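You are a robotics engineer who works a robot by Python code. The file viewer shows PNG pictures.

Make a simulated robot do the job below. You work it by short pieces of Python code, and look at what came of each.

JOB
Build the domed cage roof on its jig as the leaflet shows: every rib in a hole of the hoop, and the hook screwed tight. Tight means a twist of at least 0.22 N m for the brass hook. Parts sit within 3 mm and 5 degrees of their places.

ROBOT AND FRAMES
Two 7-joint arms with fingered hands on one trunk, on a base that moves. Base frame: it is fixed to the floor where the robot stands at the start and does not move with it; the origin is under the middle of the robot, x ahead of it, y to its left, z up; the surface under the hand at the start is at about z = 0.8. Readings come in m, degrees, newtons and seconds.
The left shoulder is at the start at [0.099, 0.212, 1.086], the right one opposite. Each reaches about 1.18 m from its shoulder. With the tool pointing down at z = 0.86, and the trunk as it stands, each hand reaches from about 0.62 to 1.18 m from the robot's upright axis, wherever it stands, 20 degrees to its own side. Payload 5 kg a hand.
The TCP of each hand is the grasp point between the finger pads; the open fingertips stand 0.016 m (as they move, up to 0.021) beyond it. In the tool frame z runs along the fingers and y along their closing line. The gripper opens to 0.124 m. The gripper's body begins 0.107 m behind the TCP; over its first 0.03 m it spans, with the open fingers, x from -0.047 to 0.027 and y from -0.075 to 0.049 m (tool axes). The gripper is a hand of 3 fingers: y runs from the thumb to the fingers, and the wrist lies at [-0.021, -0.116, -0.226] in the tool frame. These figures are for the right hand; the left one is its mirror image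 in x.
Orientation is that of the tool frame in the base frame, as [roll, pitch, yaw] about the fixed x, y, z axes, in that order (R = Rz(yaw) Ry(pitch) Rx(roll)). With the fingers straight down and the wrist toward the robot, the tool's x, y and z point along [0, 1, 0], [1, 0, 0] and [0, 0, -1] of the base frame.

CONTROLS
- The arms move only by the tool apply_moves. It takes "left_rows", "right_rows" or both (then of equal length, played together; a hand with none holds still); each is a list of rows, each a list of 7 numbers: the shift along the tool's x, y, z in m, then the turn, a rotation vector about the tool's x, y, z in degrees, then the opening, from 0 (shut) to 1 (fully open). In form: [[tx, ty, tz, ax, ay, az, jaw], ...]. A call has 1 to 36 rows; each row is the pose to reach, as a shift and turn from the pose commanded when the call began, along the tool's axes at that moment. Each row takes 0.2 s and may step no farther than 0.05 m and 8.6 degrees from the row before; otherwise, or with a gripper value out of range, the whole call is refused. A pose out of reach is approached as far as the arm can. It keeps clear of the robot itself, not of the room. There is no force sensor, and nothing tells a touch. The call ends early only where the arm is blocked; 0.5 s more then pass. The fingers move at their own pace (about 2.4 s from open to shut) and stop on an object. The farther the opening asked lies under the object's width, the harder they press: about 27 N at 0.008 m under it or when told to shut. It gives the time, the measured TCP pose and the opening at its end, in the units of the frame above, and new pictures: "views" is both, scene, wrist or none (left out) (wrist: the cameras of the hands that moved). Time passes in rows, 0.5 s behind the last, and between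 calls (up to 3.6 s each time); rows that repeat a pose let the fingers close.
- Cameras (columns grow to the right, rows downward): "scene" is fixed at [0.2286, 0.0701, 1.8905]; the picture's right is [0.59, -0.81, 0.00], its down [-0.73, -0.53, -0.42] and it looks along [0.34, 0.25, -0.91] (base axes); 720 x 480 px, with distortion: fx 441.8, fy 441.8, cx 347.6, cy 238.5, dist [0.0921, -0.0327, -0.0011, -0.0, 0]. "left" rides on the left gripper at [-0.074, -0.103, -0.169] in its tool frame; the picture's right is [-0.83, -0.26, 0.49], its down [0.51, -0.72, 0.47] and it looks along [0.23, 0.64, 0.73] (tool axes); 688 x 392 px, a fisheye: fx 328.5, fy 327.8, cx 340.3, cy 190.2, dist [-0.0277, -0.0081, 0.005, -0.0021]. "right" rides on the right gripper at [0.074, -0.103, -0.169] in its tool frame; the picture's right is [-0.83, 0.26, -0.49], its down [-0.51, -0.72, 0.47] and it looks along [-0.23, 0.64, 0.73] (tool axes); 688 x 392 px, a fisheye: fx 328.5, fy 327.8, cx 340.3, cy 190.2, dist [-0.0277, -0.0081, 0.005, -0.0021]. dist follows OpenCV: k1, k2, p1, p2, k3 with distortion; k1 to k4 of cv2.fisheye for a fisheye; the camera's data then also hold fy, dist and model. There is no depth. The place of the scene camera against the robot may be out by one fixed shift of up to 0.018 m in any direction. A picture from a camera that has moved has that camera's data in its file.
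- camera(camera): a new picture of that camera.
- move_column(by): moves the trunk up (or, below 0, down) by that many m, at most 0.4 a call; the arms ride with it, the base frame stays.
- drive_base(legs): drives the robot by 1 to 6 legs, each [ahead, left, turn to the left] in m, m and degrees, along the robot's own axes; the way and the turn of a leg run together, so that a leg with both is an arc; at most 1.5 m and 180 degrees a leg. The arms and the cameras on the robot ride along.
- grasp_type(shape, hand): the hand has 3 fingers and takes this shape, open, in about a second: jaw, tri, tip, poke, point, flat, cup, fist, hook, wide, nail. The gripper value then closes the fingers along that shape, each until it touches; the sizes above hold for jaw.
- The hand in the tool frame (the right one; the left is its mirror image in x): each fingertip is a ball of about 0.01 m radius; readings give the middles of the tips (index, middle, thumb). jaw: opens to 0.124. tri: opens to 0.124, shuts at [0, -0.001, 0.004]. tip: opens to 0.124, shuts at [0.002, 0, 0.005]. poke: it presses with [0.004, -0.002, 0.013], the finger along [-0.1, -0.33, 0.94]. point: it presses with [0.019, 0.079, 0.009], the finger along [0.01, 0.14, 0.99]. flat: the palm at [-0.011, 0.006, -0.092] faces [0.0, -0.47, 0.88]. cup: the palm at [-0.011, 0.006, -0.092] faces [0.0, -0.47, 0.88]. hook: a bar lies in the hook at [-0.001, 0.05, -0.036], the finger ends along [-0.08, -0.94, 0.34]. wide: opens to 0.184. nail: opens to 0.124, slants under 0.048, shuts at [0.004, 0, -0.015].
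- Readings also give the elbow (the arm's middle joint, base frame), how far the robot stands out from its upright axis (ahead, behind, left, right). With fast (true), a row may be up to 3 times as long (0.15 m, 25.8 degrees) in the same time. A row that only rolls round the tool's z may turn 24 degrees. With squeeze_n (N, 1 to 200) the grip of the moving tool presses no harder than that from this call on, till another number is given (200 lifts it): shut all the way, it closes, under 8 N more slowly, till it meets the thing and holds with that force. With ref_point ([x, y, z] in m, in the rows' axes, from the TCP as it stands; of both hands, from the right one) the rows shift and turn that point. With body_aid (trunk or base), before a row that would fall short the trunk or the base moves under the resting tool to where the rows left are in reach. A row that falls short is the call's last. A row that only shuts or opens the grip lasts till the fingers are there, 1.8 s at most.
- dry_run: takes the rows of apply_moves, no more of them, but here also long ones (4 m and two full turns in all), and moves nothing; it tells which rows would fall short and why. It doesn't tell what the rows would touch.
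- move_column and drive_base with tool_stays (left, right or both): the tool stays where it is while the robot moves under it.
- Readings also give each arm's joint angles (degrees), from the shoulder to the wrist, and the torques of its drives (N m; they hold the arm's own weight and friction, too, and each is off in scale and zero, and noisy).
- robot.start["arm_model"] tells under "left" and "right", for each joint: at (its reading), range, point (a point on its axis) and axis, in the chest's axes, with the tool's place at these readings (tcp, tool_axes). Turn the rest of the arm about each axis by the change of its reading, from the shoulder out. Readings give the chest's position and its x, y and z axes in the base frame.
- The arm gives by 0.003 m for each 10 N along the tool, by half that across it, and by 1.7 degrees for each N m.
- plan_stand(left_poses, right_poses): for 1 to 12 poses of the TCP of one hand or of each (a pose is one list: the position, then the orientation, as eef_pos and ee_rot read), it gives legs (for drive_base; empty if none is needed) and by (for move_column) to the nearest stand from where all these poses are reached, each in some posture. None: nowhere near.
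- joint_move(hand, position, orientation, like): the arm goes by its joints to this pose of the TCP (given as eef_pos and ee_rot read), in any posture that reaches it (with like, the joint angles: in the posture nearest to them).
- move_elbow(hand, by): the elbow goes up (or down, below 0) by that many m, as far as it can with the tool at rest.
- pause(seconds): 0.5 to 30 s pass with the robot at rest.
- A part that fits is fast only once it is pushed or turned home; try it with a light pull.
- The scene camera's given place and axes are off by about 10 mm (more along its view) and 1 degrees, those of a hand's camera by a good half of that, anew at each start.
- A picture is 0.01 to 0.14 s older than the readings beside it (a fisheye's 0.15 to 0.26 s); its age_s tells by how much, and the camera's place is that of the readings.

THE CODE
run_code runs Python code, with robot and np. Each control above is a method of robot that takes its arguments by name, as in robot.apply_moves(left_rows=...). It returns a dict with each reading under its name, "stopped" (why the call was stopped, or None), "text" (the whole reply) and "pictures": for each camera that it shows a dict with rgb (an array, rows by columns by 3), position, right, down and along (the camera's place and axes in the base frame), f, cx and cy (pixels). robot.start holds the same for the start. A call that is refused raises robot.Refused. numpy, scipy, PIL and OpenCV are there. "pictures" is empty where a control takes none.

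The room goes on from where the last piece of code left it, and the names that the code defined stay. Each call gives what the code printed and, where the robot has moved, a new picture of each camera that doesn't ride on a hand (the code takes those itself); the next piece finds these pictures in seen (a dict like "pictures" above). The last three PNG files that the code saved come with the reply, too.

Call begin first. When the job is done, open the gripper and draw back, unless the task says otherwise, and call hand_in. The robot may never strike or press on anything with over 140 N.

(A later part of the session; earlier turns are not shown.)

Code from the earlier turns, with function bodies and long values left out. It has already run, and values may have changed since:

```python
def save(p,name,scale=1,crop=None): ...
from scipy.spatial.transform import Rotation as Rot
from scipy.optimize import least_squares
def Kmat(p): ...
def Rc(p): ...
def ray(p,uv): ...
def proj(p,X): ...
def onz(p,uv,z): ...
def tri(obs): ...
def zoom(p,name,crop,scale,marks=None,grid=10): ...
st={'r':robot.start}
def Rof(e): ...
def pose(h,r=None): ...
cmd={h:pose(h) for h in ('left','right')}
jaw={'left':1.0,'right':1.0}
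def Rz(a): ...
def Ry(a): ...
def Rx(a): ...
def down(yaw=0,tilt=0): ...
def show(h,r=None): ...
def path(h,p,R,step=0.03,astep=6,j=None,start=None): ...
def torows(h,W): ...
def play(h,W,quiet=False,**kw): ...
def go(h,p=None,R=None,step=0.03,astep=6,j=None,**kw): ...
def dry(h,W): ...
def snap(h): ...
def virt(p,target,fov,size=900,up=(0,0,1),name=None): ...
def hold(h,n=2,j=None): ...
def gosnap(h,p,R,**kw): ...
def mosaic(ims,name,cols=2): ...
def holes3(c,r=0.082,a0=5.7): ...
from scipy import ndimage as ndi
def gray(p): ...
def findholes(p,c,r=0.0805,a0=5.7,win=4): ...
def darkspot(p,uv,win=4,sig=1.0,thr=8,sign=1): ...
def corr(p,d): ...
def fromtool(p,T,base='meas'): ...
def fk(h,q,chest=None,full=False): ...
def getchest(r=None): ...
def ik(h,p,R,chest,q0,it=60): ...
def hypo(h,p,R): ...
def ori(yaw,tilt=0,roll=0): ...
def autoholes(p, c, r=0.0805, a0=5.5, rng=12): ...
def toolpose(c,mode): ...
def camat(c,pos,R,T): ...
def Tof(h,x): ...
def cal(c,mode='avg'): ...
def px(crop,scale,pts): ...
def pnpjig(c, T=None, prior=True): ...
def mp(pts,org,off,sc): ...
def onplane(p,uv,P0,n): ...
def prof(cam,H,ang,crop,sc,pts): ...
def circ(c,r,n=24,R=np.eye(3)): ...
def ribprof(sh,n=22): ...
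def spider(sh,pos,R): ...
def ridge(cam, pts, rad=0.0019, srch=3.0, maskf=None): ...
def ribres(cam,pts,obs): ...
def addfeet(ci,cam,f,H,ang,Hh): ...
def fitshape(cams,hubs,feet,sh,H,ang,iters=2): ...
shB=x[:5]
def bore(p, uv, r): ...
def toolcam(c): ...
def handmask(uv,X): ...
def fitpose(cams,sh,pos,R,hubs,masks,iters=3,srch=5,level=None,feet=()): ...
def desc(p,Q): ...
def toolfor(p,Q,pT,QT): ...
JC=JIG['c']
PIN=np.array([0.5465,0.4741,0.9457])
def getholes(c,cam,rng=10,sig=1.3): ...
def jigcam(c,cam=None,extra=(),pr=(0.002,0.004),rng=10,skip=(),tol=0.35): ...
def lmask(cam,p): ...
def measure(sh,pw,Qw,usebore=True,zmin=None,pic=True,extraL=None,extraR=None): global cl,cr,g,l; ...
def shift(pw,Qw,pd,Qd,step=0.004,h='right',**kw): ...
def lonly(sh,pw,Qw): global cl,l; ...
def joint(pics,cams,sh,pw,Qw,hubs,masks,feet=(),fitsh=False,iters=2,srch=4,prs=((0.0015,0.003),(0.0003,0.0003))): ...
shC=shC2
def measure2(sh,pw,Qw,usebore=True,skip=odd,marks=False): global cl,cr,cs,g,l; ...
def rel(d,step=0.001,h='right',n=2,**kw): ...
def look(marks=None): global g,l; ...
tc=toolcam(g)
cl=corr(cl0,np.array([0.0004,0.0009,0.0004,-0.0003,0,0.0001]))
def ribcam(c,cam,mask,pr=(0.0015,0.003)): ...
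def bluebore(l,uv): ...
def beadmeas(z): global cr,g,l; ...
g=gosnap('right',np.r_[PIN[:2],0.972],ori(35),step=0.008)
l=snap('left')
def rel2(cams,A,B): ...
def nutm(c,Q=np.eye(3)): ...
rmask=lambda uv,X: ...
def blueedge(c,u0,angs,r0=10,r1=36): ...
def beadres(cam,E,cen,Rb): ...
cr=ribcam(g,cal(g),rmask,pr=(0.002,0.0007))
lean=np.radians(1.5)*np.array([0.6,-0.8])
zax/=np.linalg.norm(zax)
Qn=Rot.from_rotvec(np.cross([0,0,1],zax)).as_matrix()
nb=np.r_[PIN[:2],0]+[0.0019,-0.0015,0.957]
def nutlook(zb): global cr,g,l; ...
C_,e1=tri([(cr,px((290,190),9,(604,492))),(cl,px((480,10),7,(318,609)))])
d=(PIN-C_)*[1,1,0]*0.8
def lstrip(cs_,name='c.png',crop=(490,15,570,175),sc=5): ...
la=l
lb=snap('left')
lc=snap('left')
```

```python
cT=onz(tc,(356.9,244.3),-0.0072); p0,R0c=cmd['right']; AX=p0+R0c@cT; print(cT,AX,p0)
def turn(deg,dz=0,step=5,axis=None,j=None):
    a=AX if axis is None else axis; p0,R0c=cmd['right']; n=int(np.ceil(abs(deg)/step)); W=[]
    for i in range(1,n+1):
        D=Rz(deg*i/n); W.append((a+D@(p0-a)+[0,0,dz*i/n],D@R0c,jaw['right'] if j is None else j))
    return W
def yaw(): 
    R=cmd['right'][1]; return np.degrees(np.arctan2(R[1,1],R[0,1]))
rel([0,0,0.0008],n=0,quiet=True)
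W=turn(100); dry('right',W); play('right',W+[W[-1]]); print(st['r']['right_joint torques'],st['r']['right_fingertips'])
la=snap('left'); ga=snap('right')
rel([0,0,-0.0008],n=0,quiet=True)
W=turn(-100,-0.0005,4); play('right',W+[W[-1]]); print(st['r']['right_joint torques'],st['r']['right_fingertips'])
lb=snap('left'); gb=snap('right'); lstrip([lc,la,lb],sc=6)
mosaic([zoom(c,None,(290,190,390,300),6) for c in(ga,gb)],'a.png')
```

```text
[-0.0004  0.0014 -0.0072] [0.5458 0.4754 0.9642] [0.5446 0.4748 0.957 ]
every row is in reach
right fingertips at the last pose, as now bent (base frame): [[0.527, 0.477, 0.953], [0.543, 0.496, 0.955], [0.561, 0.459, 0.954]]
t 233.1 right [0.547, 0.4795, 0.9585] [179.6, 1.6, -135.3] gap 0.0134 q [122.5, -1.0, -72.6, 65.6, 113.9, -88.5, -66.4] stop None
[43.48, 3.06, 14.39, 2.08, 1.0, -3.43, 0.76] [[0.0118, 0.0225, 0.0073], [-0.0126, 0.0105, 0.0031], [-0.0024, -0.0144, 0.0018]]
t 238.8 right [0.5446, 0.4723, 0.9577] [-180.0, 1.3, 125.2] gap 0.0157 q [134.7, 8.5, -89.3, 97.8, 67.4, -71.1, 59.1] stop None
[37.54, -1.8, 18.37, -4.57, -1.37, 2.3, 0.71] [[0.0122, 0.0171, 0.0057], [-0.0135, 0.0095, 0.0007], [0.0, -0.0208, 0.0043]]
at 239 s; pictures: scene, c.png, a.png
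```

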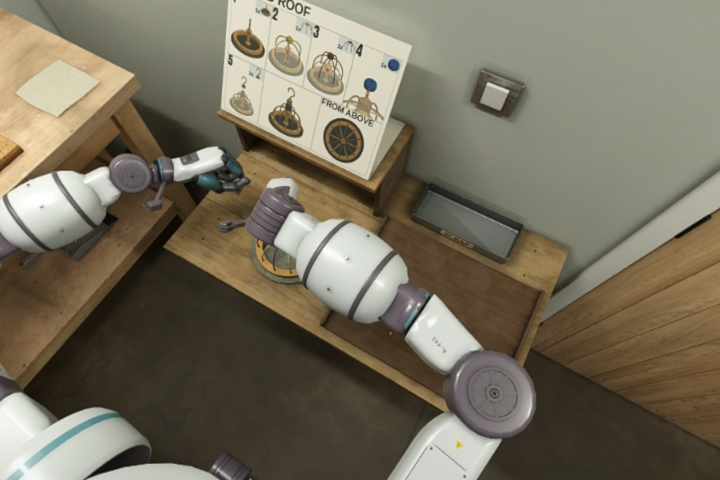

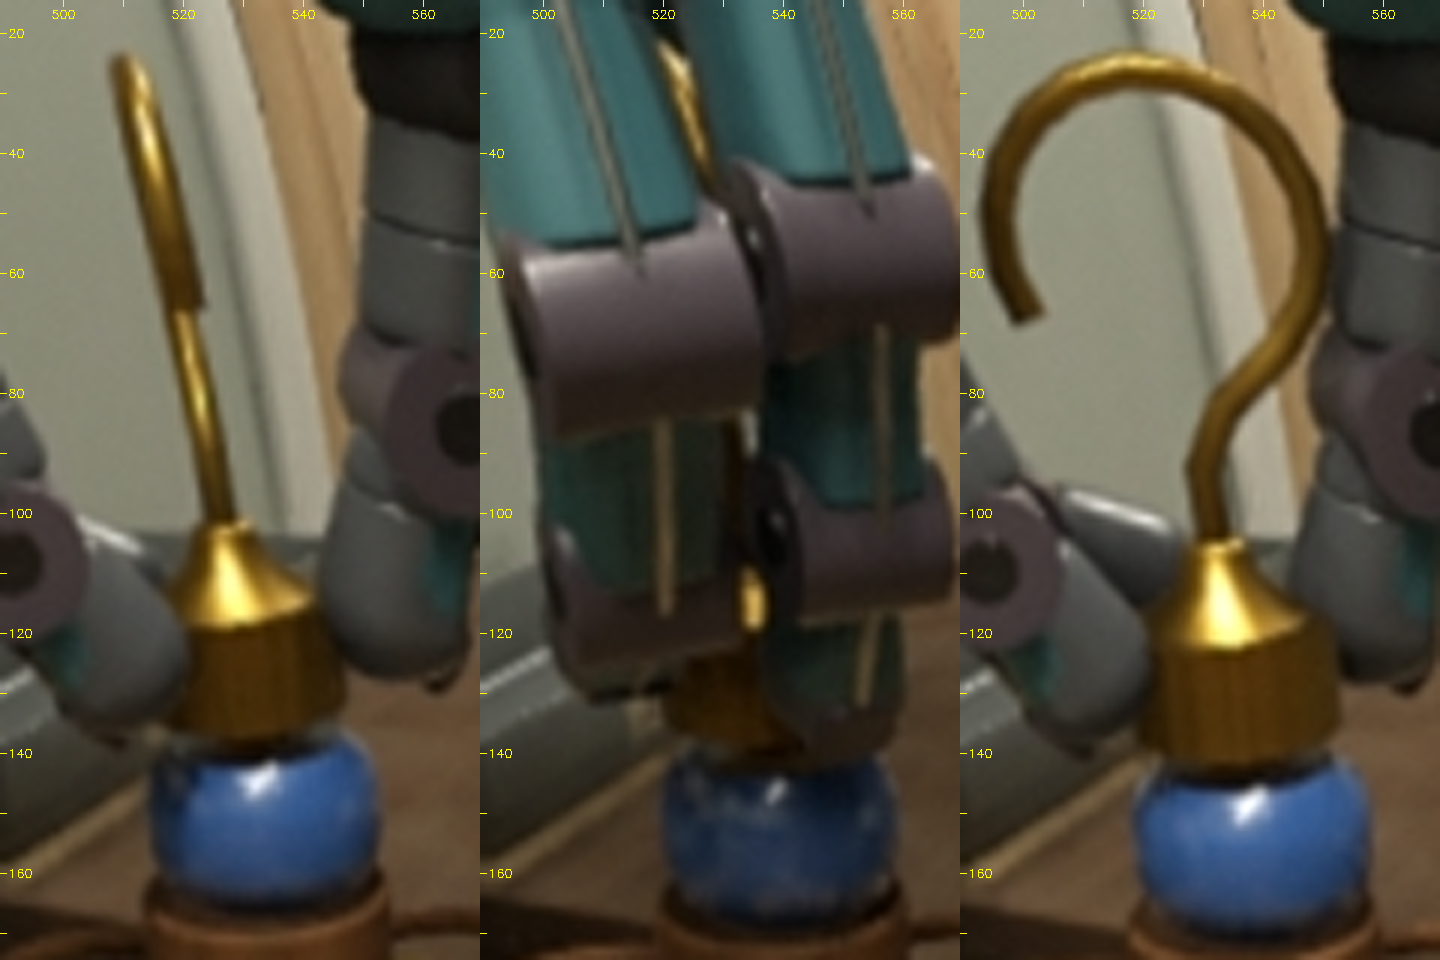

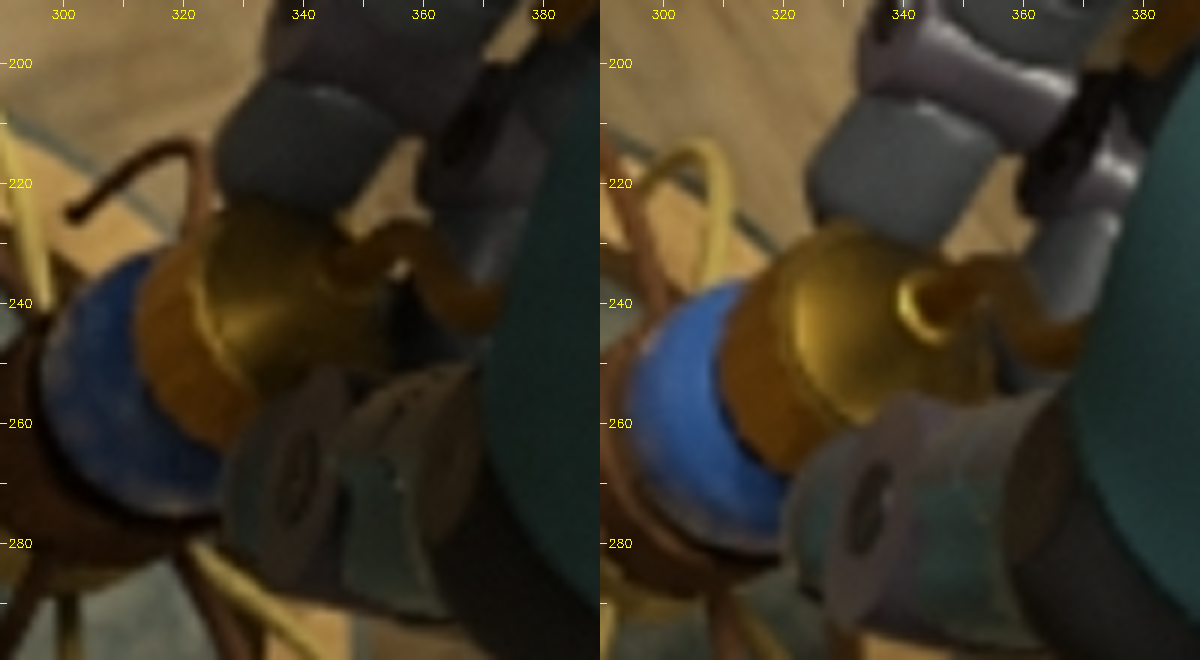

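```python
mosaic([zoom(c,None,(420,10,660,370),2,marks=proj(cl,holes3(JC,0.0803,5.6))) for c in(lc,la,lb)],'c.png',3)
mosaic([zoom(c,None,(130,150,420,392),2.5,marks=proj(cal(c),holes3(JC,0.0803,5.6))) for c in(ga,gb)],'a.png')
```

```text
at 239 s; pictures: c.png, a.png
```

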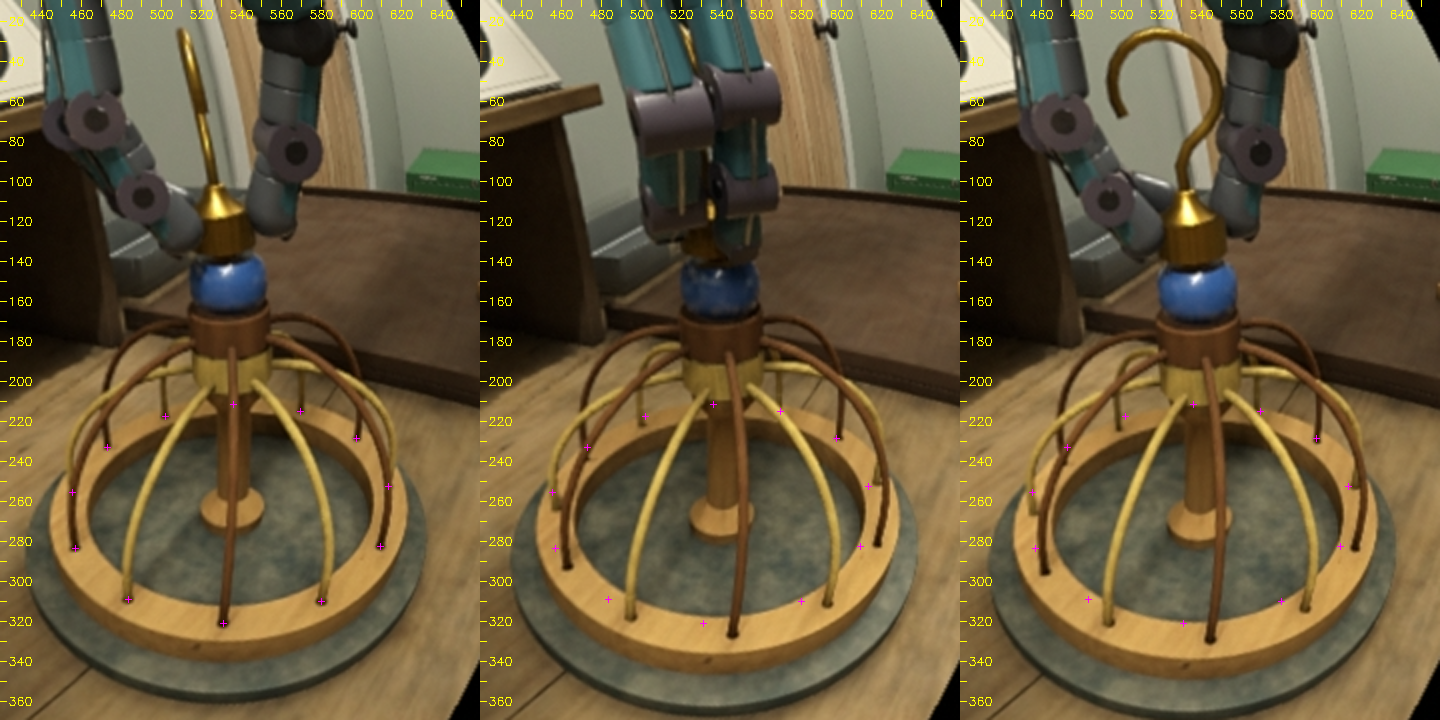

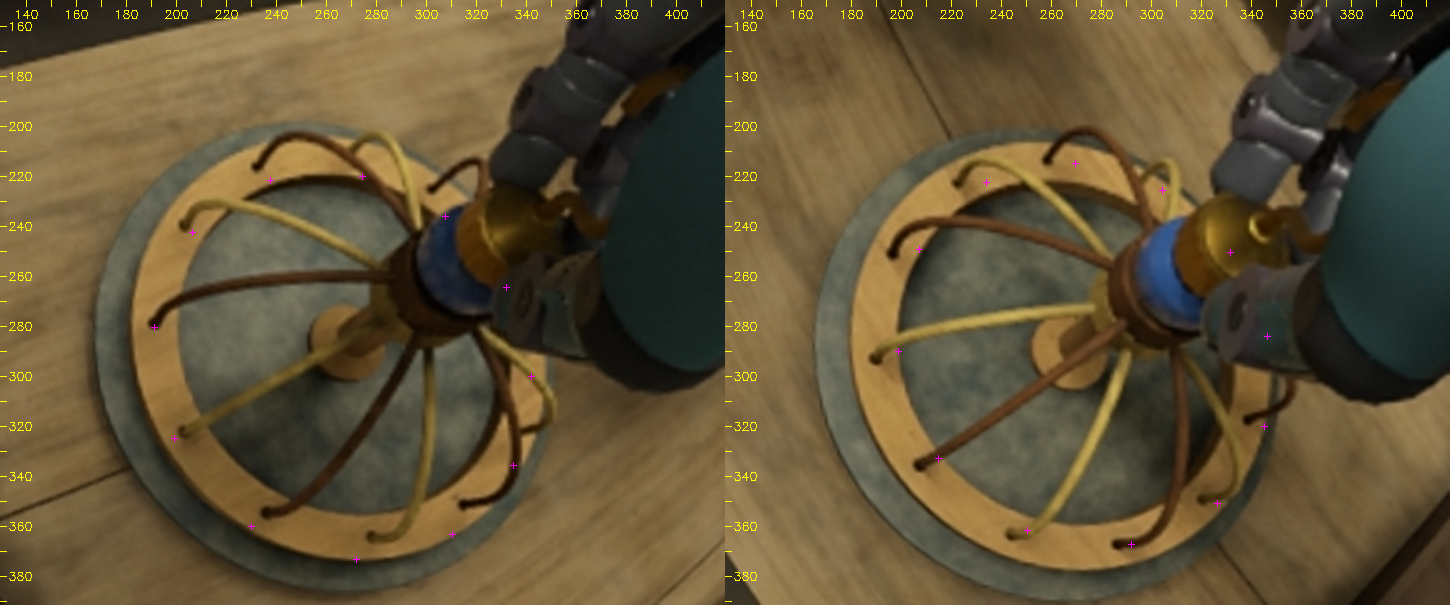

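```python
rel([0,0,0.001],n=0,quiet=True)
play('right',hold('right',5,0.45))
JP=np.array([JC[0]-0.008,JC[1]+0.005,11.6])
def jigfit(cams,masks,jp,srch=5):
    def mod(x): return spider(shB,np.r_[x[:2],0.9016],Rz(x[2]+30)),spider(shC,np.r_[x[:2],0.9172],Rz(x[2]))
    x=np.array(jp,float)
    for it in range(3):
        PB,PC=mod(x); obs=[]
        for q,mask in zip(cams,masks):
            for k,(A,B) in enumerate(((PB,PC),(PC,PB))):
                ub=proj(q,B.reshape(-1,3))
                m=lambda uv,X: mask(uv,X) or X[2]<0.83 or np.linalg.norm(ub-uv,axis=1).min()<7
                obs.append((q,k,ridge(q,A,srch=srch if it==0 else 2,maskf=m)))
        o=least_squares(lambda x:np.concatenate([ribres(q,mod(x)[k],ob)/0.5 for q,k,ob in obs]),x,loss='soft_l1',x_scale=[.001,.001,1]); x=o.x
    print('jig',x,[len(ob[2]) for ob in obs],np.median(np.abs(o.fun)).round(2)); return x
def lcam(l): return dict(cl,rgb=l['rgb'])
lm2=lambda uv,X: abs(uv[0]-540)<26 and uv[1]<275
print('ref'); jref=jigfit([lcam(lc)],[lm2],[JC[0],JC[1],5.6])
l=snap('left'); g=snap('right'); JP=jigfit([lcam(l)],[lm2],JP); jigfit([cal(g)],[rmask],JP)
def jmarks(jp): return np.vstack([holes3(np.r_[jp[:2],JC[2]],0.0803,jp[2])]+[np.r_[jp[:2],z] for z in np.arange(0.937,1.03,0.01)])
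zoom(l,'b.png',(420,10,660,370),3,marks=proj(cl,jmarks(JP))); zoom(g,'a.png',(170,170,410,392),4,marks=proj(cal(g),jmarks(JP)));
```

```text
t 241.6 right [0.5458, 0.4744, 0.9575] [180.0, 1.3, 125.1] gap 0.0545 q [134.7, 8.3, -89.3, 97.7, 67.2, -71.1, 59.3] stop None
ref
jig [0.5474 0.4729 5.4245] [53, 34] 0.42
jig [ 0.5394  0.4771 10.913 ] [45, 42] 0.35
jig [ 0.5395  0.4788 10.9712] [56, 41] 0.26
at 242 s; pictures: scene, b.png, a.png
```

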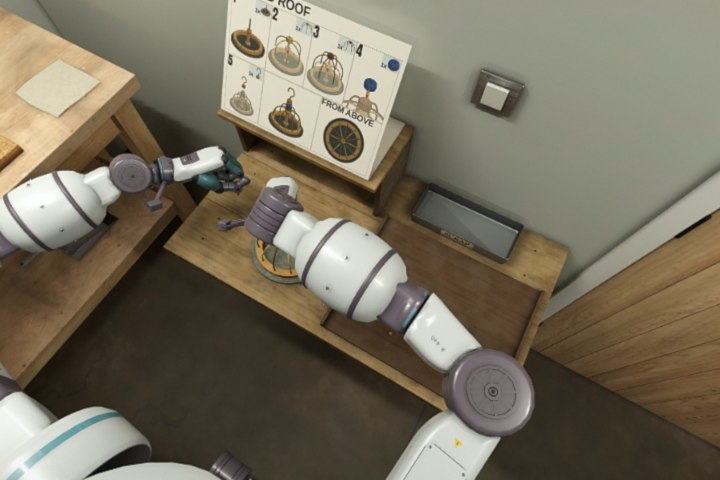

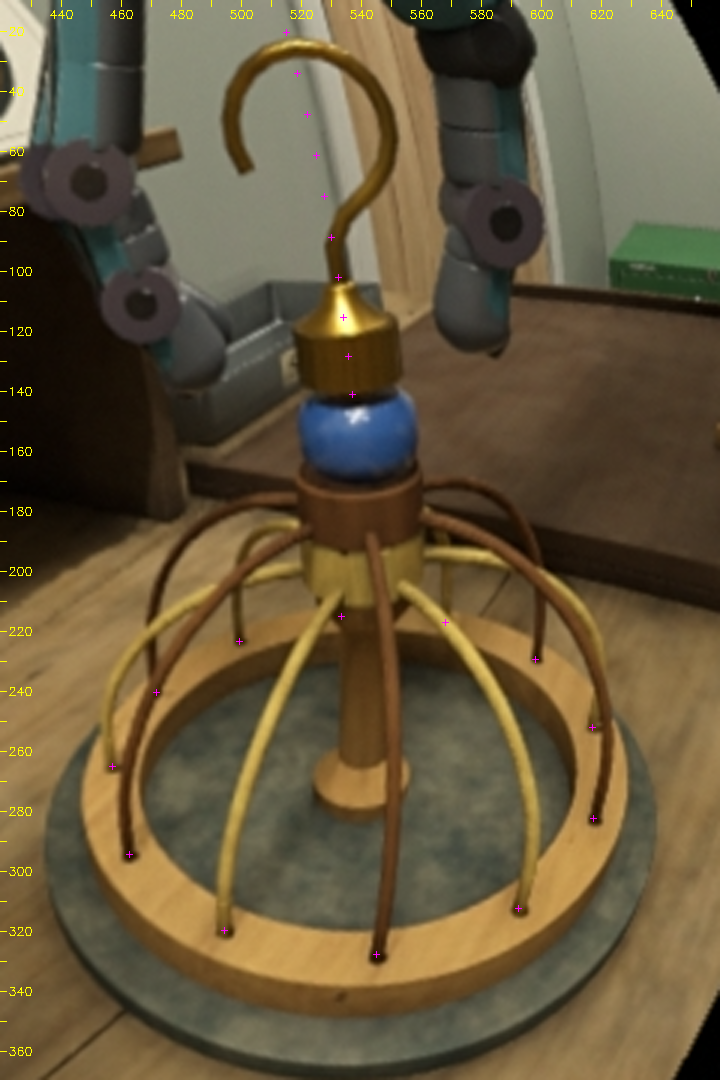

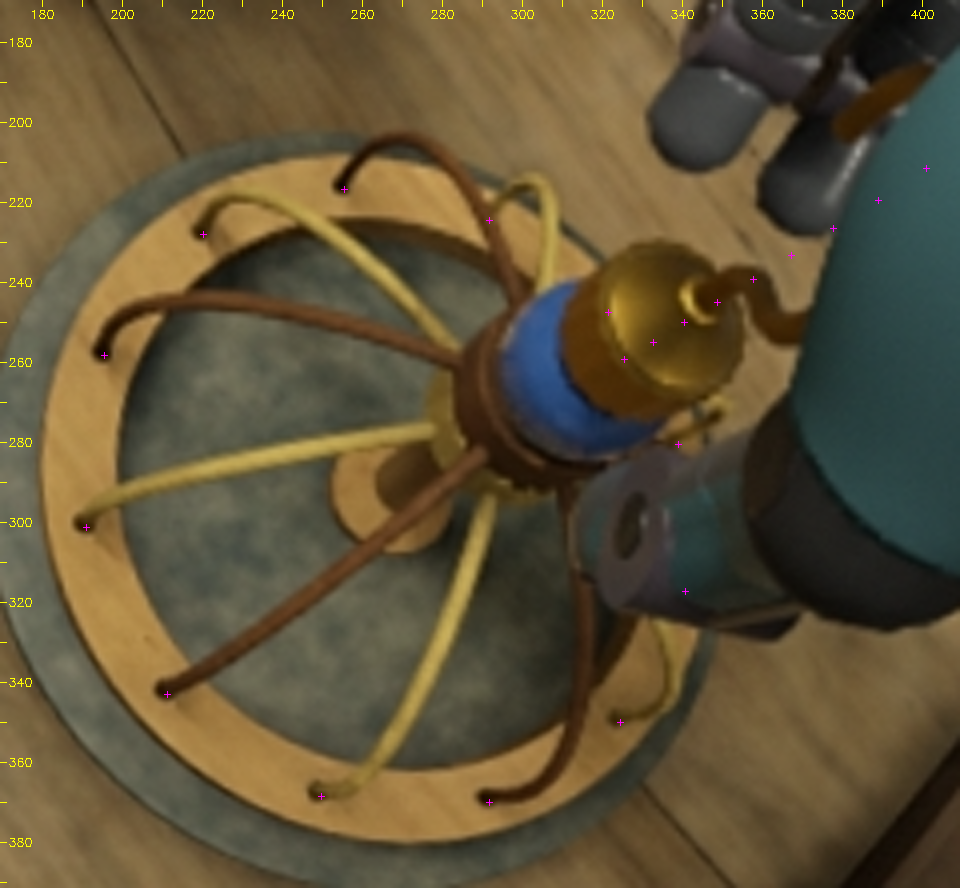

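```python
nT=np.array([-0.0004,0.0012,0])
def axis_in_tool():
    global g,JPr
    g=snap('right'); c=cal(g); tp,tR=toolpose(g,'avg')
    JPr=jigfit([c],[rmask],JP,srch=4)
    return tR.T@(np.r_[JPr[:2],tp[2]]-tp)
def ready(y0,z,centre=True):
    global AX
    p0,R0c=cmd['right']; AX=np.r_[AX[:2],z]
    if abs(jaw['right']-0.45)>0.01: play('right',hold('right',4,0.45),quiet=True)
    R=ori(yaw()); go('right',AX-R@nT,R,step=0.004,quiet=True)
    if abs(y0-yaw())>0.5:
        W=turn(y0-yaw(),0,7); play('right',W+[W[-1]]*3,quiet=True)
    if centre:
        a=axis_in_tool(); d=cmd['right'][1]@((a-nT)*[1,1,0]); print('off',d)
        assert np.linalg.norm(d)<0.005
        rel(d,step=0.003,n=1,quiet=True); AX=AX+d
def stroke(deg,dz,sq,step=4):
    play('right',hold('right',2,0.28),quiet=True,squeeze_n=sq); play('right',hold('right',5,0.0),quiet=True)
    print('grip',st['r']['right_finger_gap'],st['r']['right_fingertips'],st['r']['right_joint torques'])
    W=turn(-deg,dz,step); play('right',W+[W[-1]]); print('end ',st['r']['right_fingertips'],st['r']['right_joint torques'])
JP=np.array([0.539,0.4783,11.0]); AX=np.array([0.5388,0.4785,0.955])
ready(140,0.9545)
stroke(115,-0.001,9)
la=snap('left'); play('right',hold('right',4,0.45),quiet=True); lb=snap('left')
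jl=jigfit([lcam(lb)],[lm2],JP); lstrip([l,la,lb],crop=(485,15,575,180),sc=5)
```

```text
jig [ 0.5385  0.4773 10.9134] [47, 57] 0.41
off [-0.0006 -0.0013 -0.    ]
grip 0.0185 [[0.0121, 0.0167, 0.0051], [-0.0131, 0.0187, 0.0034], [-0.0001, -0.0212, 0.0026]] [43.01, -1.99, 16.36, 0.52, 1.13, 0.34, 0.35]
t 256.8 right [0.5373, 0.4771, 0.9538] [179.9, 0.1, 114.8] gap 0.0185 q [142.8, 6.2, -98.5, 98.7, 70.0, -68.3, 75.1] stop None
end  [[0.0135, 0.017, 0.0049], [-0.012, 0.0188, 0.0043], [0.0005, -0.0205, 0.0043]] [37.77, 3.66, 17.71, -5.88, -0.97, -0.37, 0.2]
jig [ 0.5391  0.4781 10.9074] [46, 39] 0.28
at 259 s; pictures: scene, c.png
```

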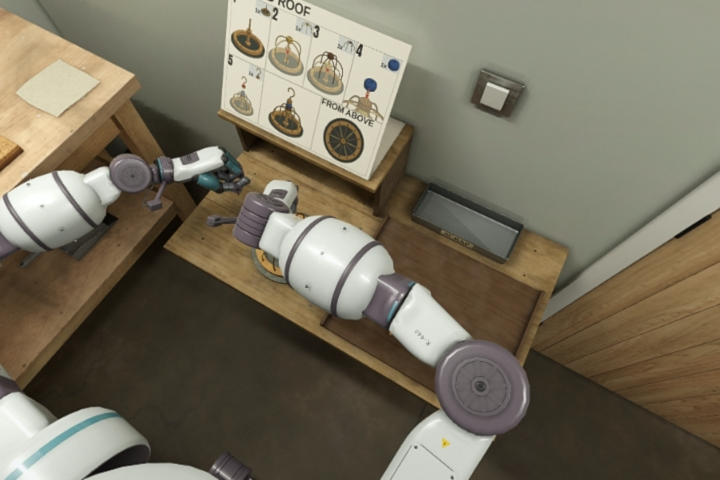

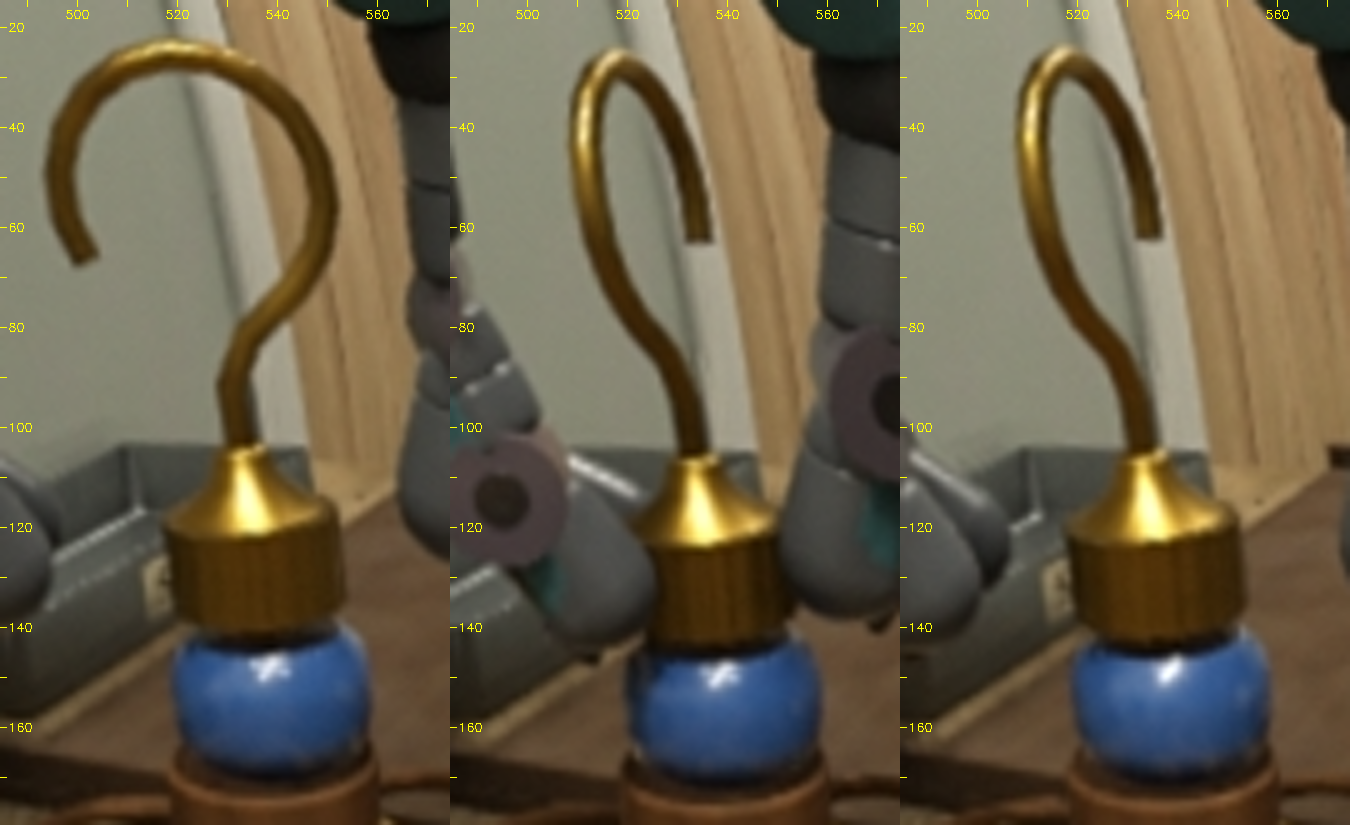

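```python
jl0=jigfit([lcam(l)],[lm2],JP)
u=np.array([np.cos(np.radians(33)),np.sin(np.radians(33)),0]); n=np.cross(u,[0,0,1])
Y=onplane(cl,px((485,15),5,[(87,260),(62,190),(75,105),(120,63),(175,53),(240,73),(295,125),(323,205),(300,272),(250,330),(233,385),(241,445)]),np.r_[jl0[:2],0.96],n)
hp=np.c_[(Y-np.r_[jl0[:2],0])@u,Y[:,2]]; print(hp)
from scipy.interpolate import CubicSpline
sS=np.r_[0,np.cumsum(np.linalg.norm(np.diff(hp,axis=0),axis=1))]; HP=CubicSpline(sS,hp-[hp[-1,0],hp[-1,1]])(np.linspace(0.002,sS[-1]-0.003,30)); z0h=hp[-1,1]
def hookpts(x): a=np.radians(x[2]); return np.array([np.c_[x[0]+HP[:,0]*np.cos(a),x[1]+HP[:,0]*np.sin(a),x[3]+HP[:,1]]])
def hookfit(cam,jp,az,z):
    best=None
    im=cam['rgb'].astype(float); yel=ndi.gaussian_filter(((im[...,0]+im[...,1])/2-im[...,2])/(im.sum(2)+60),1.0)
    for a in np.arange(az-60,az+61,2):
        uv=proj(cam,hookpts([jp[0],jp[1],a,z])[0]); v=ndi.map_coordinates(yel,uv[:,::-1].T,order=1).mean()
        if best is None or v>best[0]: best=(v,a)
    x=np.array([jp[0],jp[1],best[1],z])
    for it in range(3):
        pts=hookpts(x); pts2=np.vstack([pts,pts+[0,0,1]])
        obs=[o for o in ridge(cam,pts2,rad=0.0021,srch=3 if it==0 else 2) if o[0]==0]
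        o=least_squares(lambda x:np.r_[ribres(cam,hookpts(x),obs)/0.4,(x[:2]-jp[:2])/0.0004],x,loss='soft_l1',x_scale=[.001,.001,1,.001]); x=o.x
    print('hook az %.1f  rel jig %.1f  cone z %.4f'%(x[2],x[2]-jp[2],x[3]),len(obs),np.median(np.abs(o.fun)).round(2)); return x
hookfit(lcam(l),jl0,33,z0h); hk=hookfit(lcam(lb),jl,-82,z0h-0.001)
def after(deg,dz):
    global la,lb,jl,hk,JP
    lprev=lb; la=snap('left'); play('right',hold('right',4,0.45),quiet=True); lb=snap('left')
    jl=jigfit([lcam(lb)],[lm2],jl); hk=hookfit(lcam(lb),jl,hk[2]-deg,hk[3]+dz); JP=jl.copy()
    mosaic([zoom(lprev,None,(485,15,575,180),5),zoom(la,None,(485,15,575,180),5),zoom(lb,None,(485,15,575,180),5,marks=proj(cl,hookpts(hk)[0][::3]))],'c.png',3)
ready(140,0.9535); stroke(115,-0.001,9); after(115,-0.001)
```

```text
jig [ 0.5394  0.4771 10.9146] [45, 42] 0.22
[[ 0.0181  0.9953]
 [ 0.0194  1.0059]
 [ 0.0144  1.0179]
 [ 0.0062  1.023 ]
 [-0.0023  1.0233]
 [-0.0112  1.0193]
 [-0.0175  1.0111]
 [-0.0192  0.9994]
 [-0.0137  0.9902]
 [-0.0045  0.9826]
 [-0.0004  0.9748]
 [-0.0002  0.9659]]
hook az 35.1  rel jig 24.1  cone z 0.9649 30 0.92
hook az -79.3  rel jig -90.2  cone z 0.9641 24 0.36
jig [ 0.5383  0.4771 10.8307] [46, 55] 0.4
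off [-0.0003  0.0007  0.    ]
grip 0.0196 [[0.0119, 0.016, 0.0057], [-0.0117, 0.018, 0.0055], [0.0004, -0.0216, 0.0027]] [42.65, -0.25, 17.25, -0.28, 1.04, 0.33, 0.2]
t 273.2 right [0.5382, 0.4774, 0.9529] [179.9, 0.0, 115.0] gap 0.0185 q [148.3, 5.2, -103.7, 98.7, 73.9, -62.8, 76.7] stop None
end  [[0.0132, 0.0158, 0.0047], [-0.0117, 0.018, 0.0055], [0.0008, -0.0205, 0.0034]] [35.78, 6.41, 15.47, -6.3, -0.42, -0.34, 0.17]
jig [ 0.539   0.4782 10.8983] [45, 39] 0.25
hook az -189.8  rel jig -200.7  cone z 0.9640 25 0.63
at 275 s; pictures: scene, c.png
```

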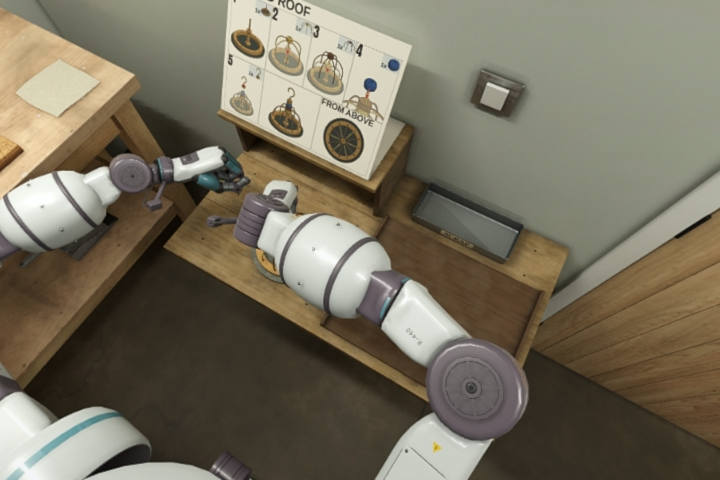

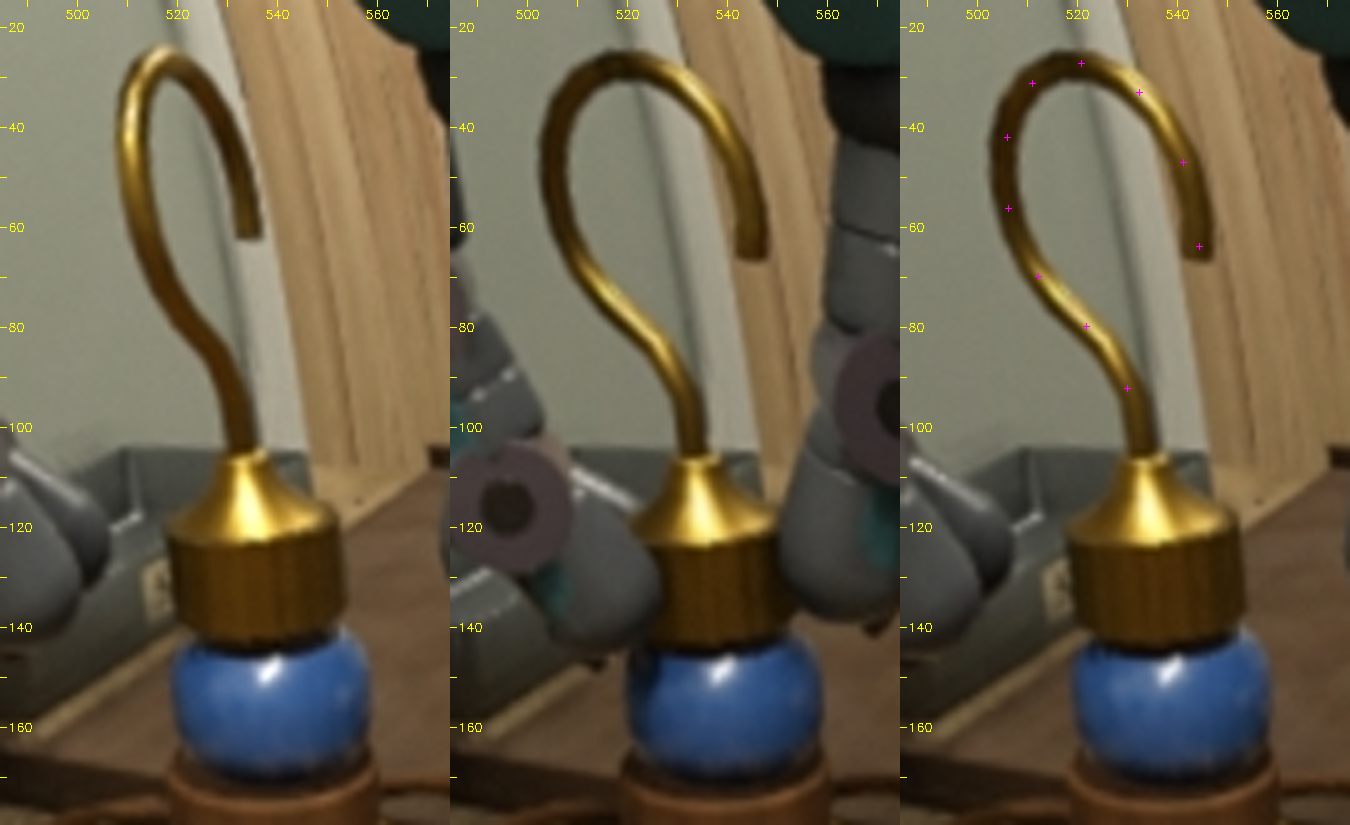

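```python
print(st['r']['right_elbow'])
def cycle(n,sq=9):
    for i in range(n):
        if st['r']['right_joint angles'][0]>145:
            r=robot.move_elbow(hand='right',by=-0.12); st['r']=r; print('elbow',r['right_elbow'],r['right_joint angles'],r['stopped'])
        a0,j0=hk[2],jl[2]
        ready(140,hk[3]-0.0108); stroke(115,-0.0004,sq); after(115,-0.0004)
        print('== turned',round(a0-hk[2],1),'jig',round(jl[2]-j0,2))
        if a0-hk[2]<98 or abs(jl[2]-j0)>1.5: return True
    return False
cycle(3)
```

```text
[0.3932, -0.0198, 1.273]
elbow [0.4233, -0.0371, 1.1592] [132.7, 6.8, -87.7, 98.9, 62.9, -78.2, 70.4] None
jig [ 0.5374  0.4765 10.7724] [50, 54] 0.4
off [-0.0006 -0.0003 -0.    ]
grip 0.0192 [[0.013, 0.0159, 0.0052], [-0.0122, 0.0178, 0.0045], [-0.0003, -0.0221, 0.0028]] [42.04, -1.31, 16.18, 0.95, 1.03, 0.3, 0.44]
t 291.7 right [0.537, 0.4773, 0.9531] [179.8, -0.4, 115.0] gap 0.0189 q [141.1, 6.6, -97.1, 98.9, 68.8, -69.0, 74.5] stop None
end  [[0.0121, 0.0178, 0.0046], [-0.0122, 0.0178, 0.0045], [0.001, -0.02, 0.0036]] [37.55, 2.64, 17.47, -5.02, -0.64, -0.44, 0.17]
jig [ 0.539   0.4781 10.9033] [45, 39] 0.23
hook az -343.1  rel jig -354.0  cone z 0.9632 30 1.14
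== turned 153.2 jig 0.0
jig [ 0.5381  0.4774 10.7615] [45, 55] 0.24
off [0.0012 0.0013 0.    ]
grip 0.0188 [[0.0113, 0.0157, 0.0052], [-0.0113, 0.0181, 0.0052], [0.0005, -0.0216, 0.0026]] [43.01, 0.31, 16.4, -0.8, 0.71, 0.16, 0.19]
t 308.9 right [0.5391, 0.4784, 0.953] [179.9, -0.2, 114.7] gap 0.0169 q [148.1, 5.0, -104.6, 98.6, 73.7, -61.9, 77.4] stop None
end  [[0.0134, 0.0158, 0.0052], [-0.0117, 0.0166, 0.0043], [0.0003, -0.0201, 0.004]] [35.95, 2.67, 18.2, -5.14, -0.4, 0.86, 0.38]
jig [ 0.5391  0.4776 10.7902] [43, 40] 0.23
hook az -405.5  rel jig -416.3  cone z 0.9629 22 0.25
== turned 62.5 jig -0.11
at 311 s; pictures: scene, c.png
```

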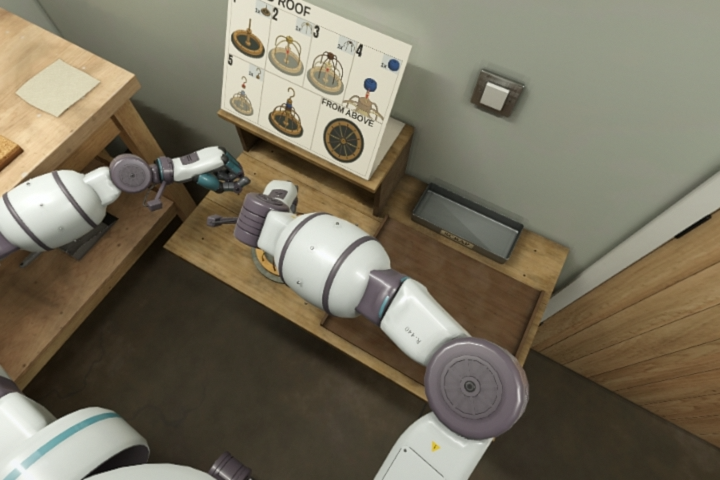

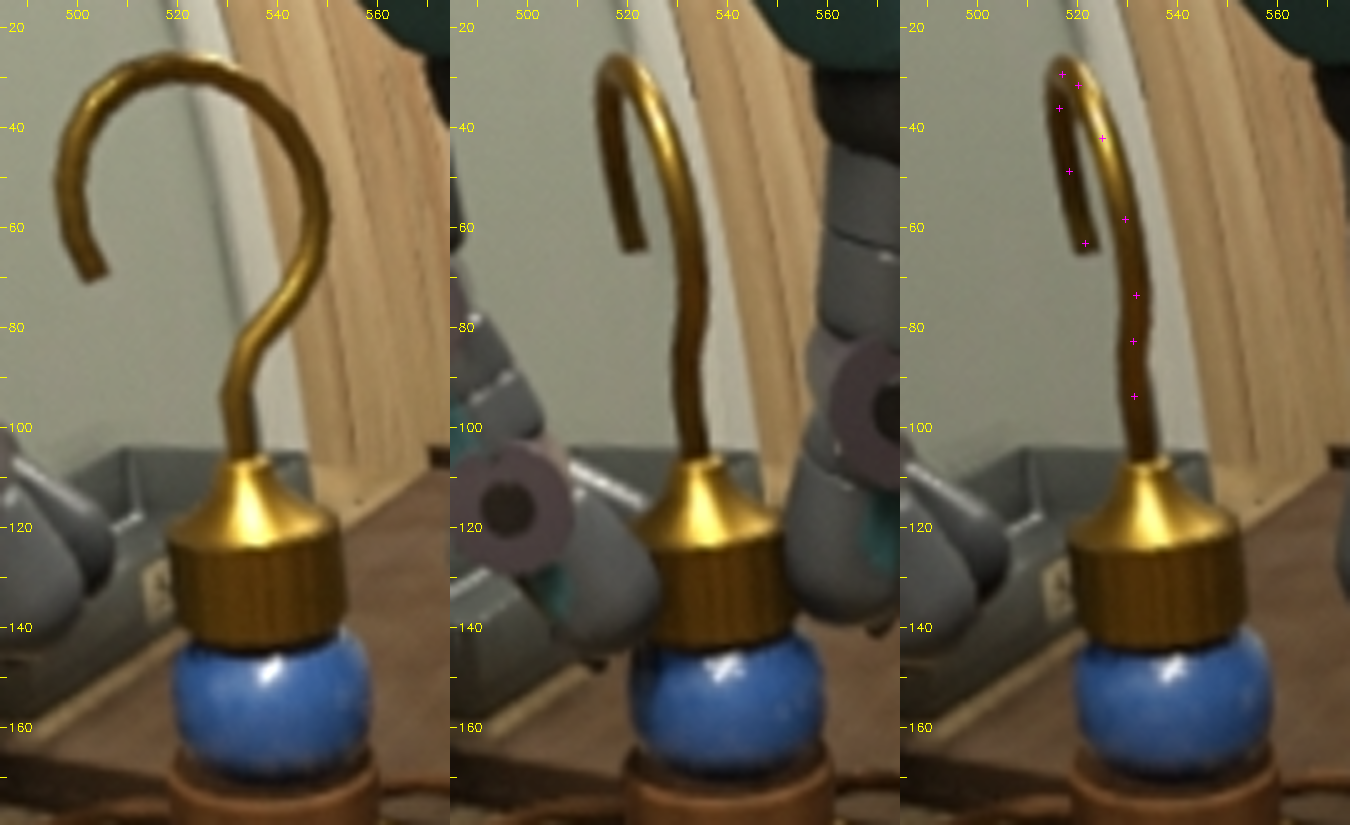

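```python
r=robot.move_elbow(hand='right',by=-0.12); st['r']=r
def hookfit2(cam,jp,az,z,rng=14):
    x=np.array([jp[0],jp[1],az,z]); im=cam['rgb'].astype(float); yel=ndi.gaussian_filter(((im[...,0]+im[...,1])/2-im[...,2])/(im.sum(2)+60),1.0)
    A=np.arange(az-rng,az+rng+1,1.); x[2]=A[np.argmax([ndi.map_coordinates(yel,proj(cam,hookpts([jp[0],jp[1],a,z])[0])[:,::-1].T,order=1).mean() for a in A])]
    for it in range(3):
        pts=hookpts(x); obs=[o for o in ridge(cam,np.vstack([pts,pts+[0,0,1]]),rad=0.0021,srch=2.5 if it==0 else 1.5) if o[0]==0]
        o=least_squares(lambda x:np.r_[ribres(cam,hookpts(x),obs)/0.4,(x[:2]-jp[:2])/0.0004],x,loss='soft_l1',x_scale=[.001,.001,1,.001]); x=o.x
    return x,len(obs),np.median(np.abs(o.fun)).round(2)
ready(65,hk[3]-0.0112)
play('right',hold('right',2,0.28),quiet=True,squeeze_n=9); play('right',hold('right',5,0.0))
seq=[snap('left')]
for k in range(3):
    W=turn(-15,0,3); play('right',W+[W[-1]]); print(st['r']['right_fingertips'],st['r']['right_joint torques']); seq.append(snap('left'))
play('right',hold('right',4,0.45)); lb=snap('left'); jl=jigfit([lcam(lb)],[lm2],jl); hk=hookfit(lcam(lb),jl,hk[2]-20,hk[3]); JP=jl.copy()
lstrip(seq+[lb],crop=(495,15,570,180),sc=4)
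```

```text
jig [ 0.5379  0.4784 10.7377] [44, 46] 0.42
off [-0.0011 -0.0003 -0.    ]
t 319.0 right [0.5362, 0.4767, 0.9518] [179.7, -0.2, 154.9] gap 0.0176 q [126.4, 11.0, -82.8, 94.3, 79.2, -62.0, 21.0] stop None
t 320.4 right [0.5364, 0.477, 0.9518] [179.9, -0.2, 139.9] gap 0.0176 q [129.9, 10.3, -85.2, 97.2, 71.5, -65.7, 41.4] stop None
[[0.0126, 0.0149, 0.0051], [-0.0117, 0.019, 0.0048], [-0.0001, -0.0211, 0.0027]] [38.64, 0.29, 19.36, -2.81, -0.93, 0.45, 0.18]
t 321.6 right [0.5364, 0.4771, 0.9518] [179.6, -0.3, 124.9] gap 0.0168 q [131.1, 8.7, -86.3, 99.0, 64.5, -72.8, 59.7] stop None
[[0.0129, 0.0151, 0.0056], [-0.0117, 0.019, 0.0048], [-0.0007, -0.0202, 0.0029]] [38.12, 0.91, 18.47, -1.23, -0.52, -0.02, 0.31]
t 323.2 right [0.537, 0.4779, 0.9508] [179.7, -0.1, 109.8] gap 0.0167 q [132.4, 5.7, -88.1, 98.6, 61.2, -81.1, 75.8] stop None
[[0.0129, 0.0151, 0.0056], [-0.0117, 0.019, 0.0048], [0.0007, -0.0209, 0.0033]] [37.21, 1.01, 17.91, -1.9, -0.44, -0.11, 0.28]
t 325.4 right [0.5362, 0.4779, 0.9516] [179.8, 0.0, 109.8] gap 0.055 q [132.4, 5.7, -88.1, 98.6, 61.4, -81.2, 75.7] stop None
jig [ 0.5389  0.4778 10.8115] [44, 40] 0.37
hook az -447.9  rel jig -458.7  cone z 0.9622 30 0.41
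at 325 s; pictures: scene, c.png
```

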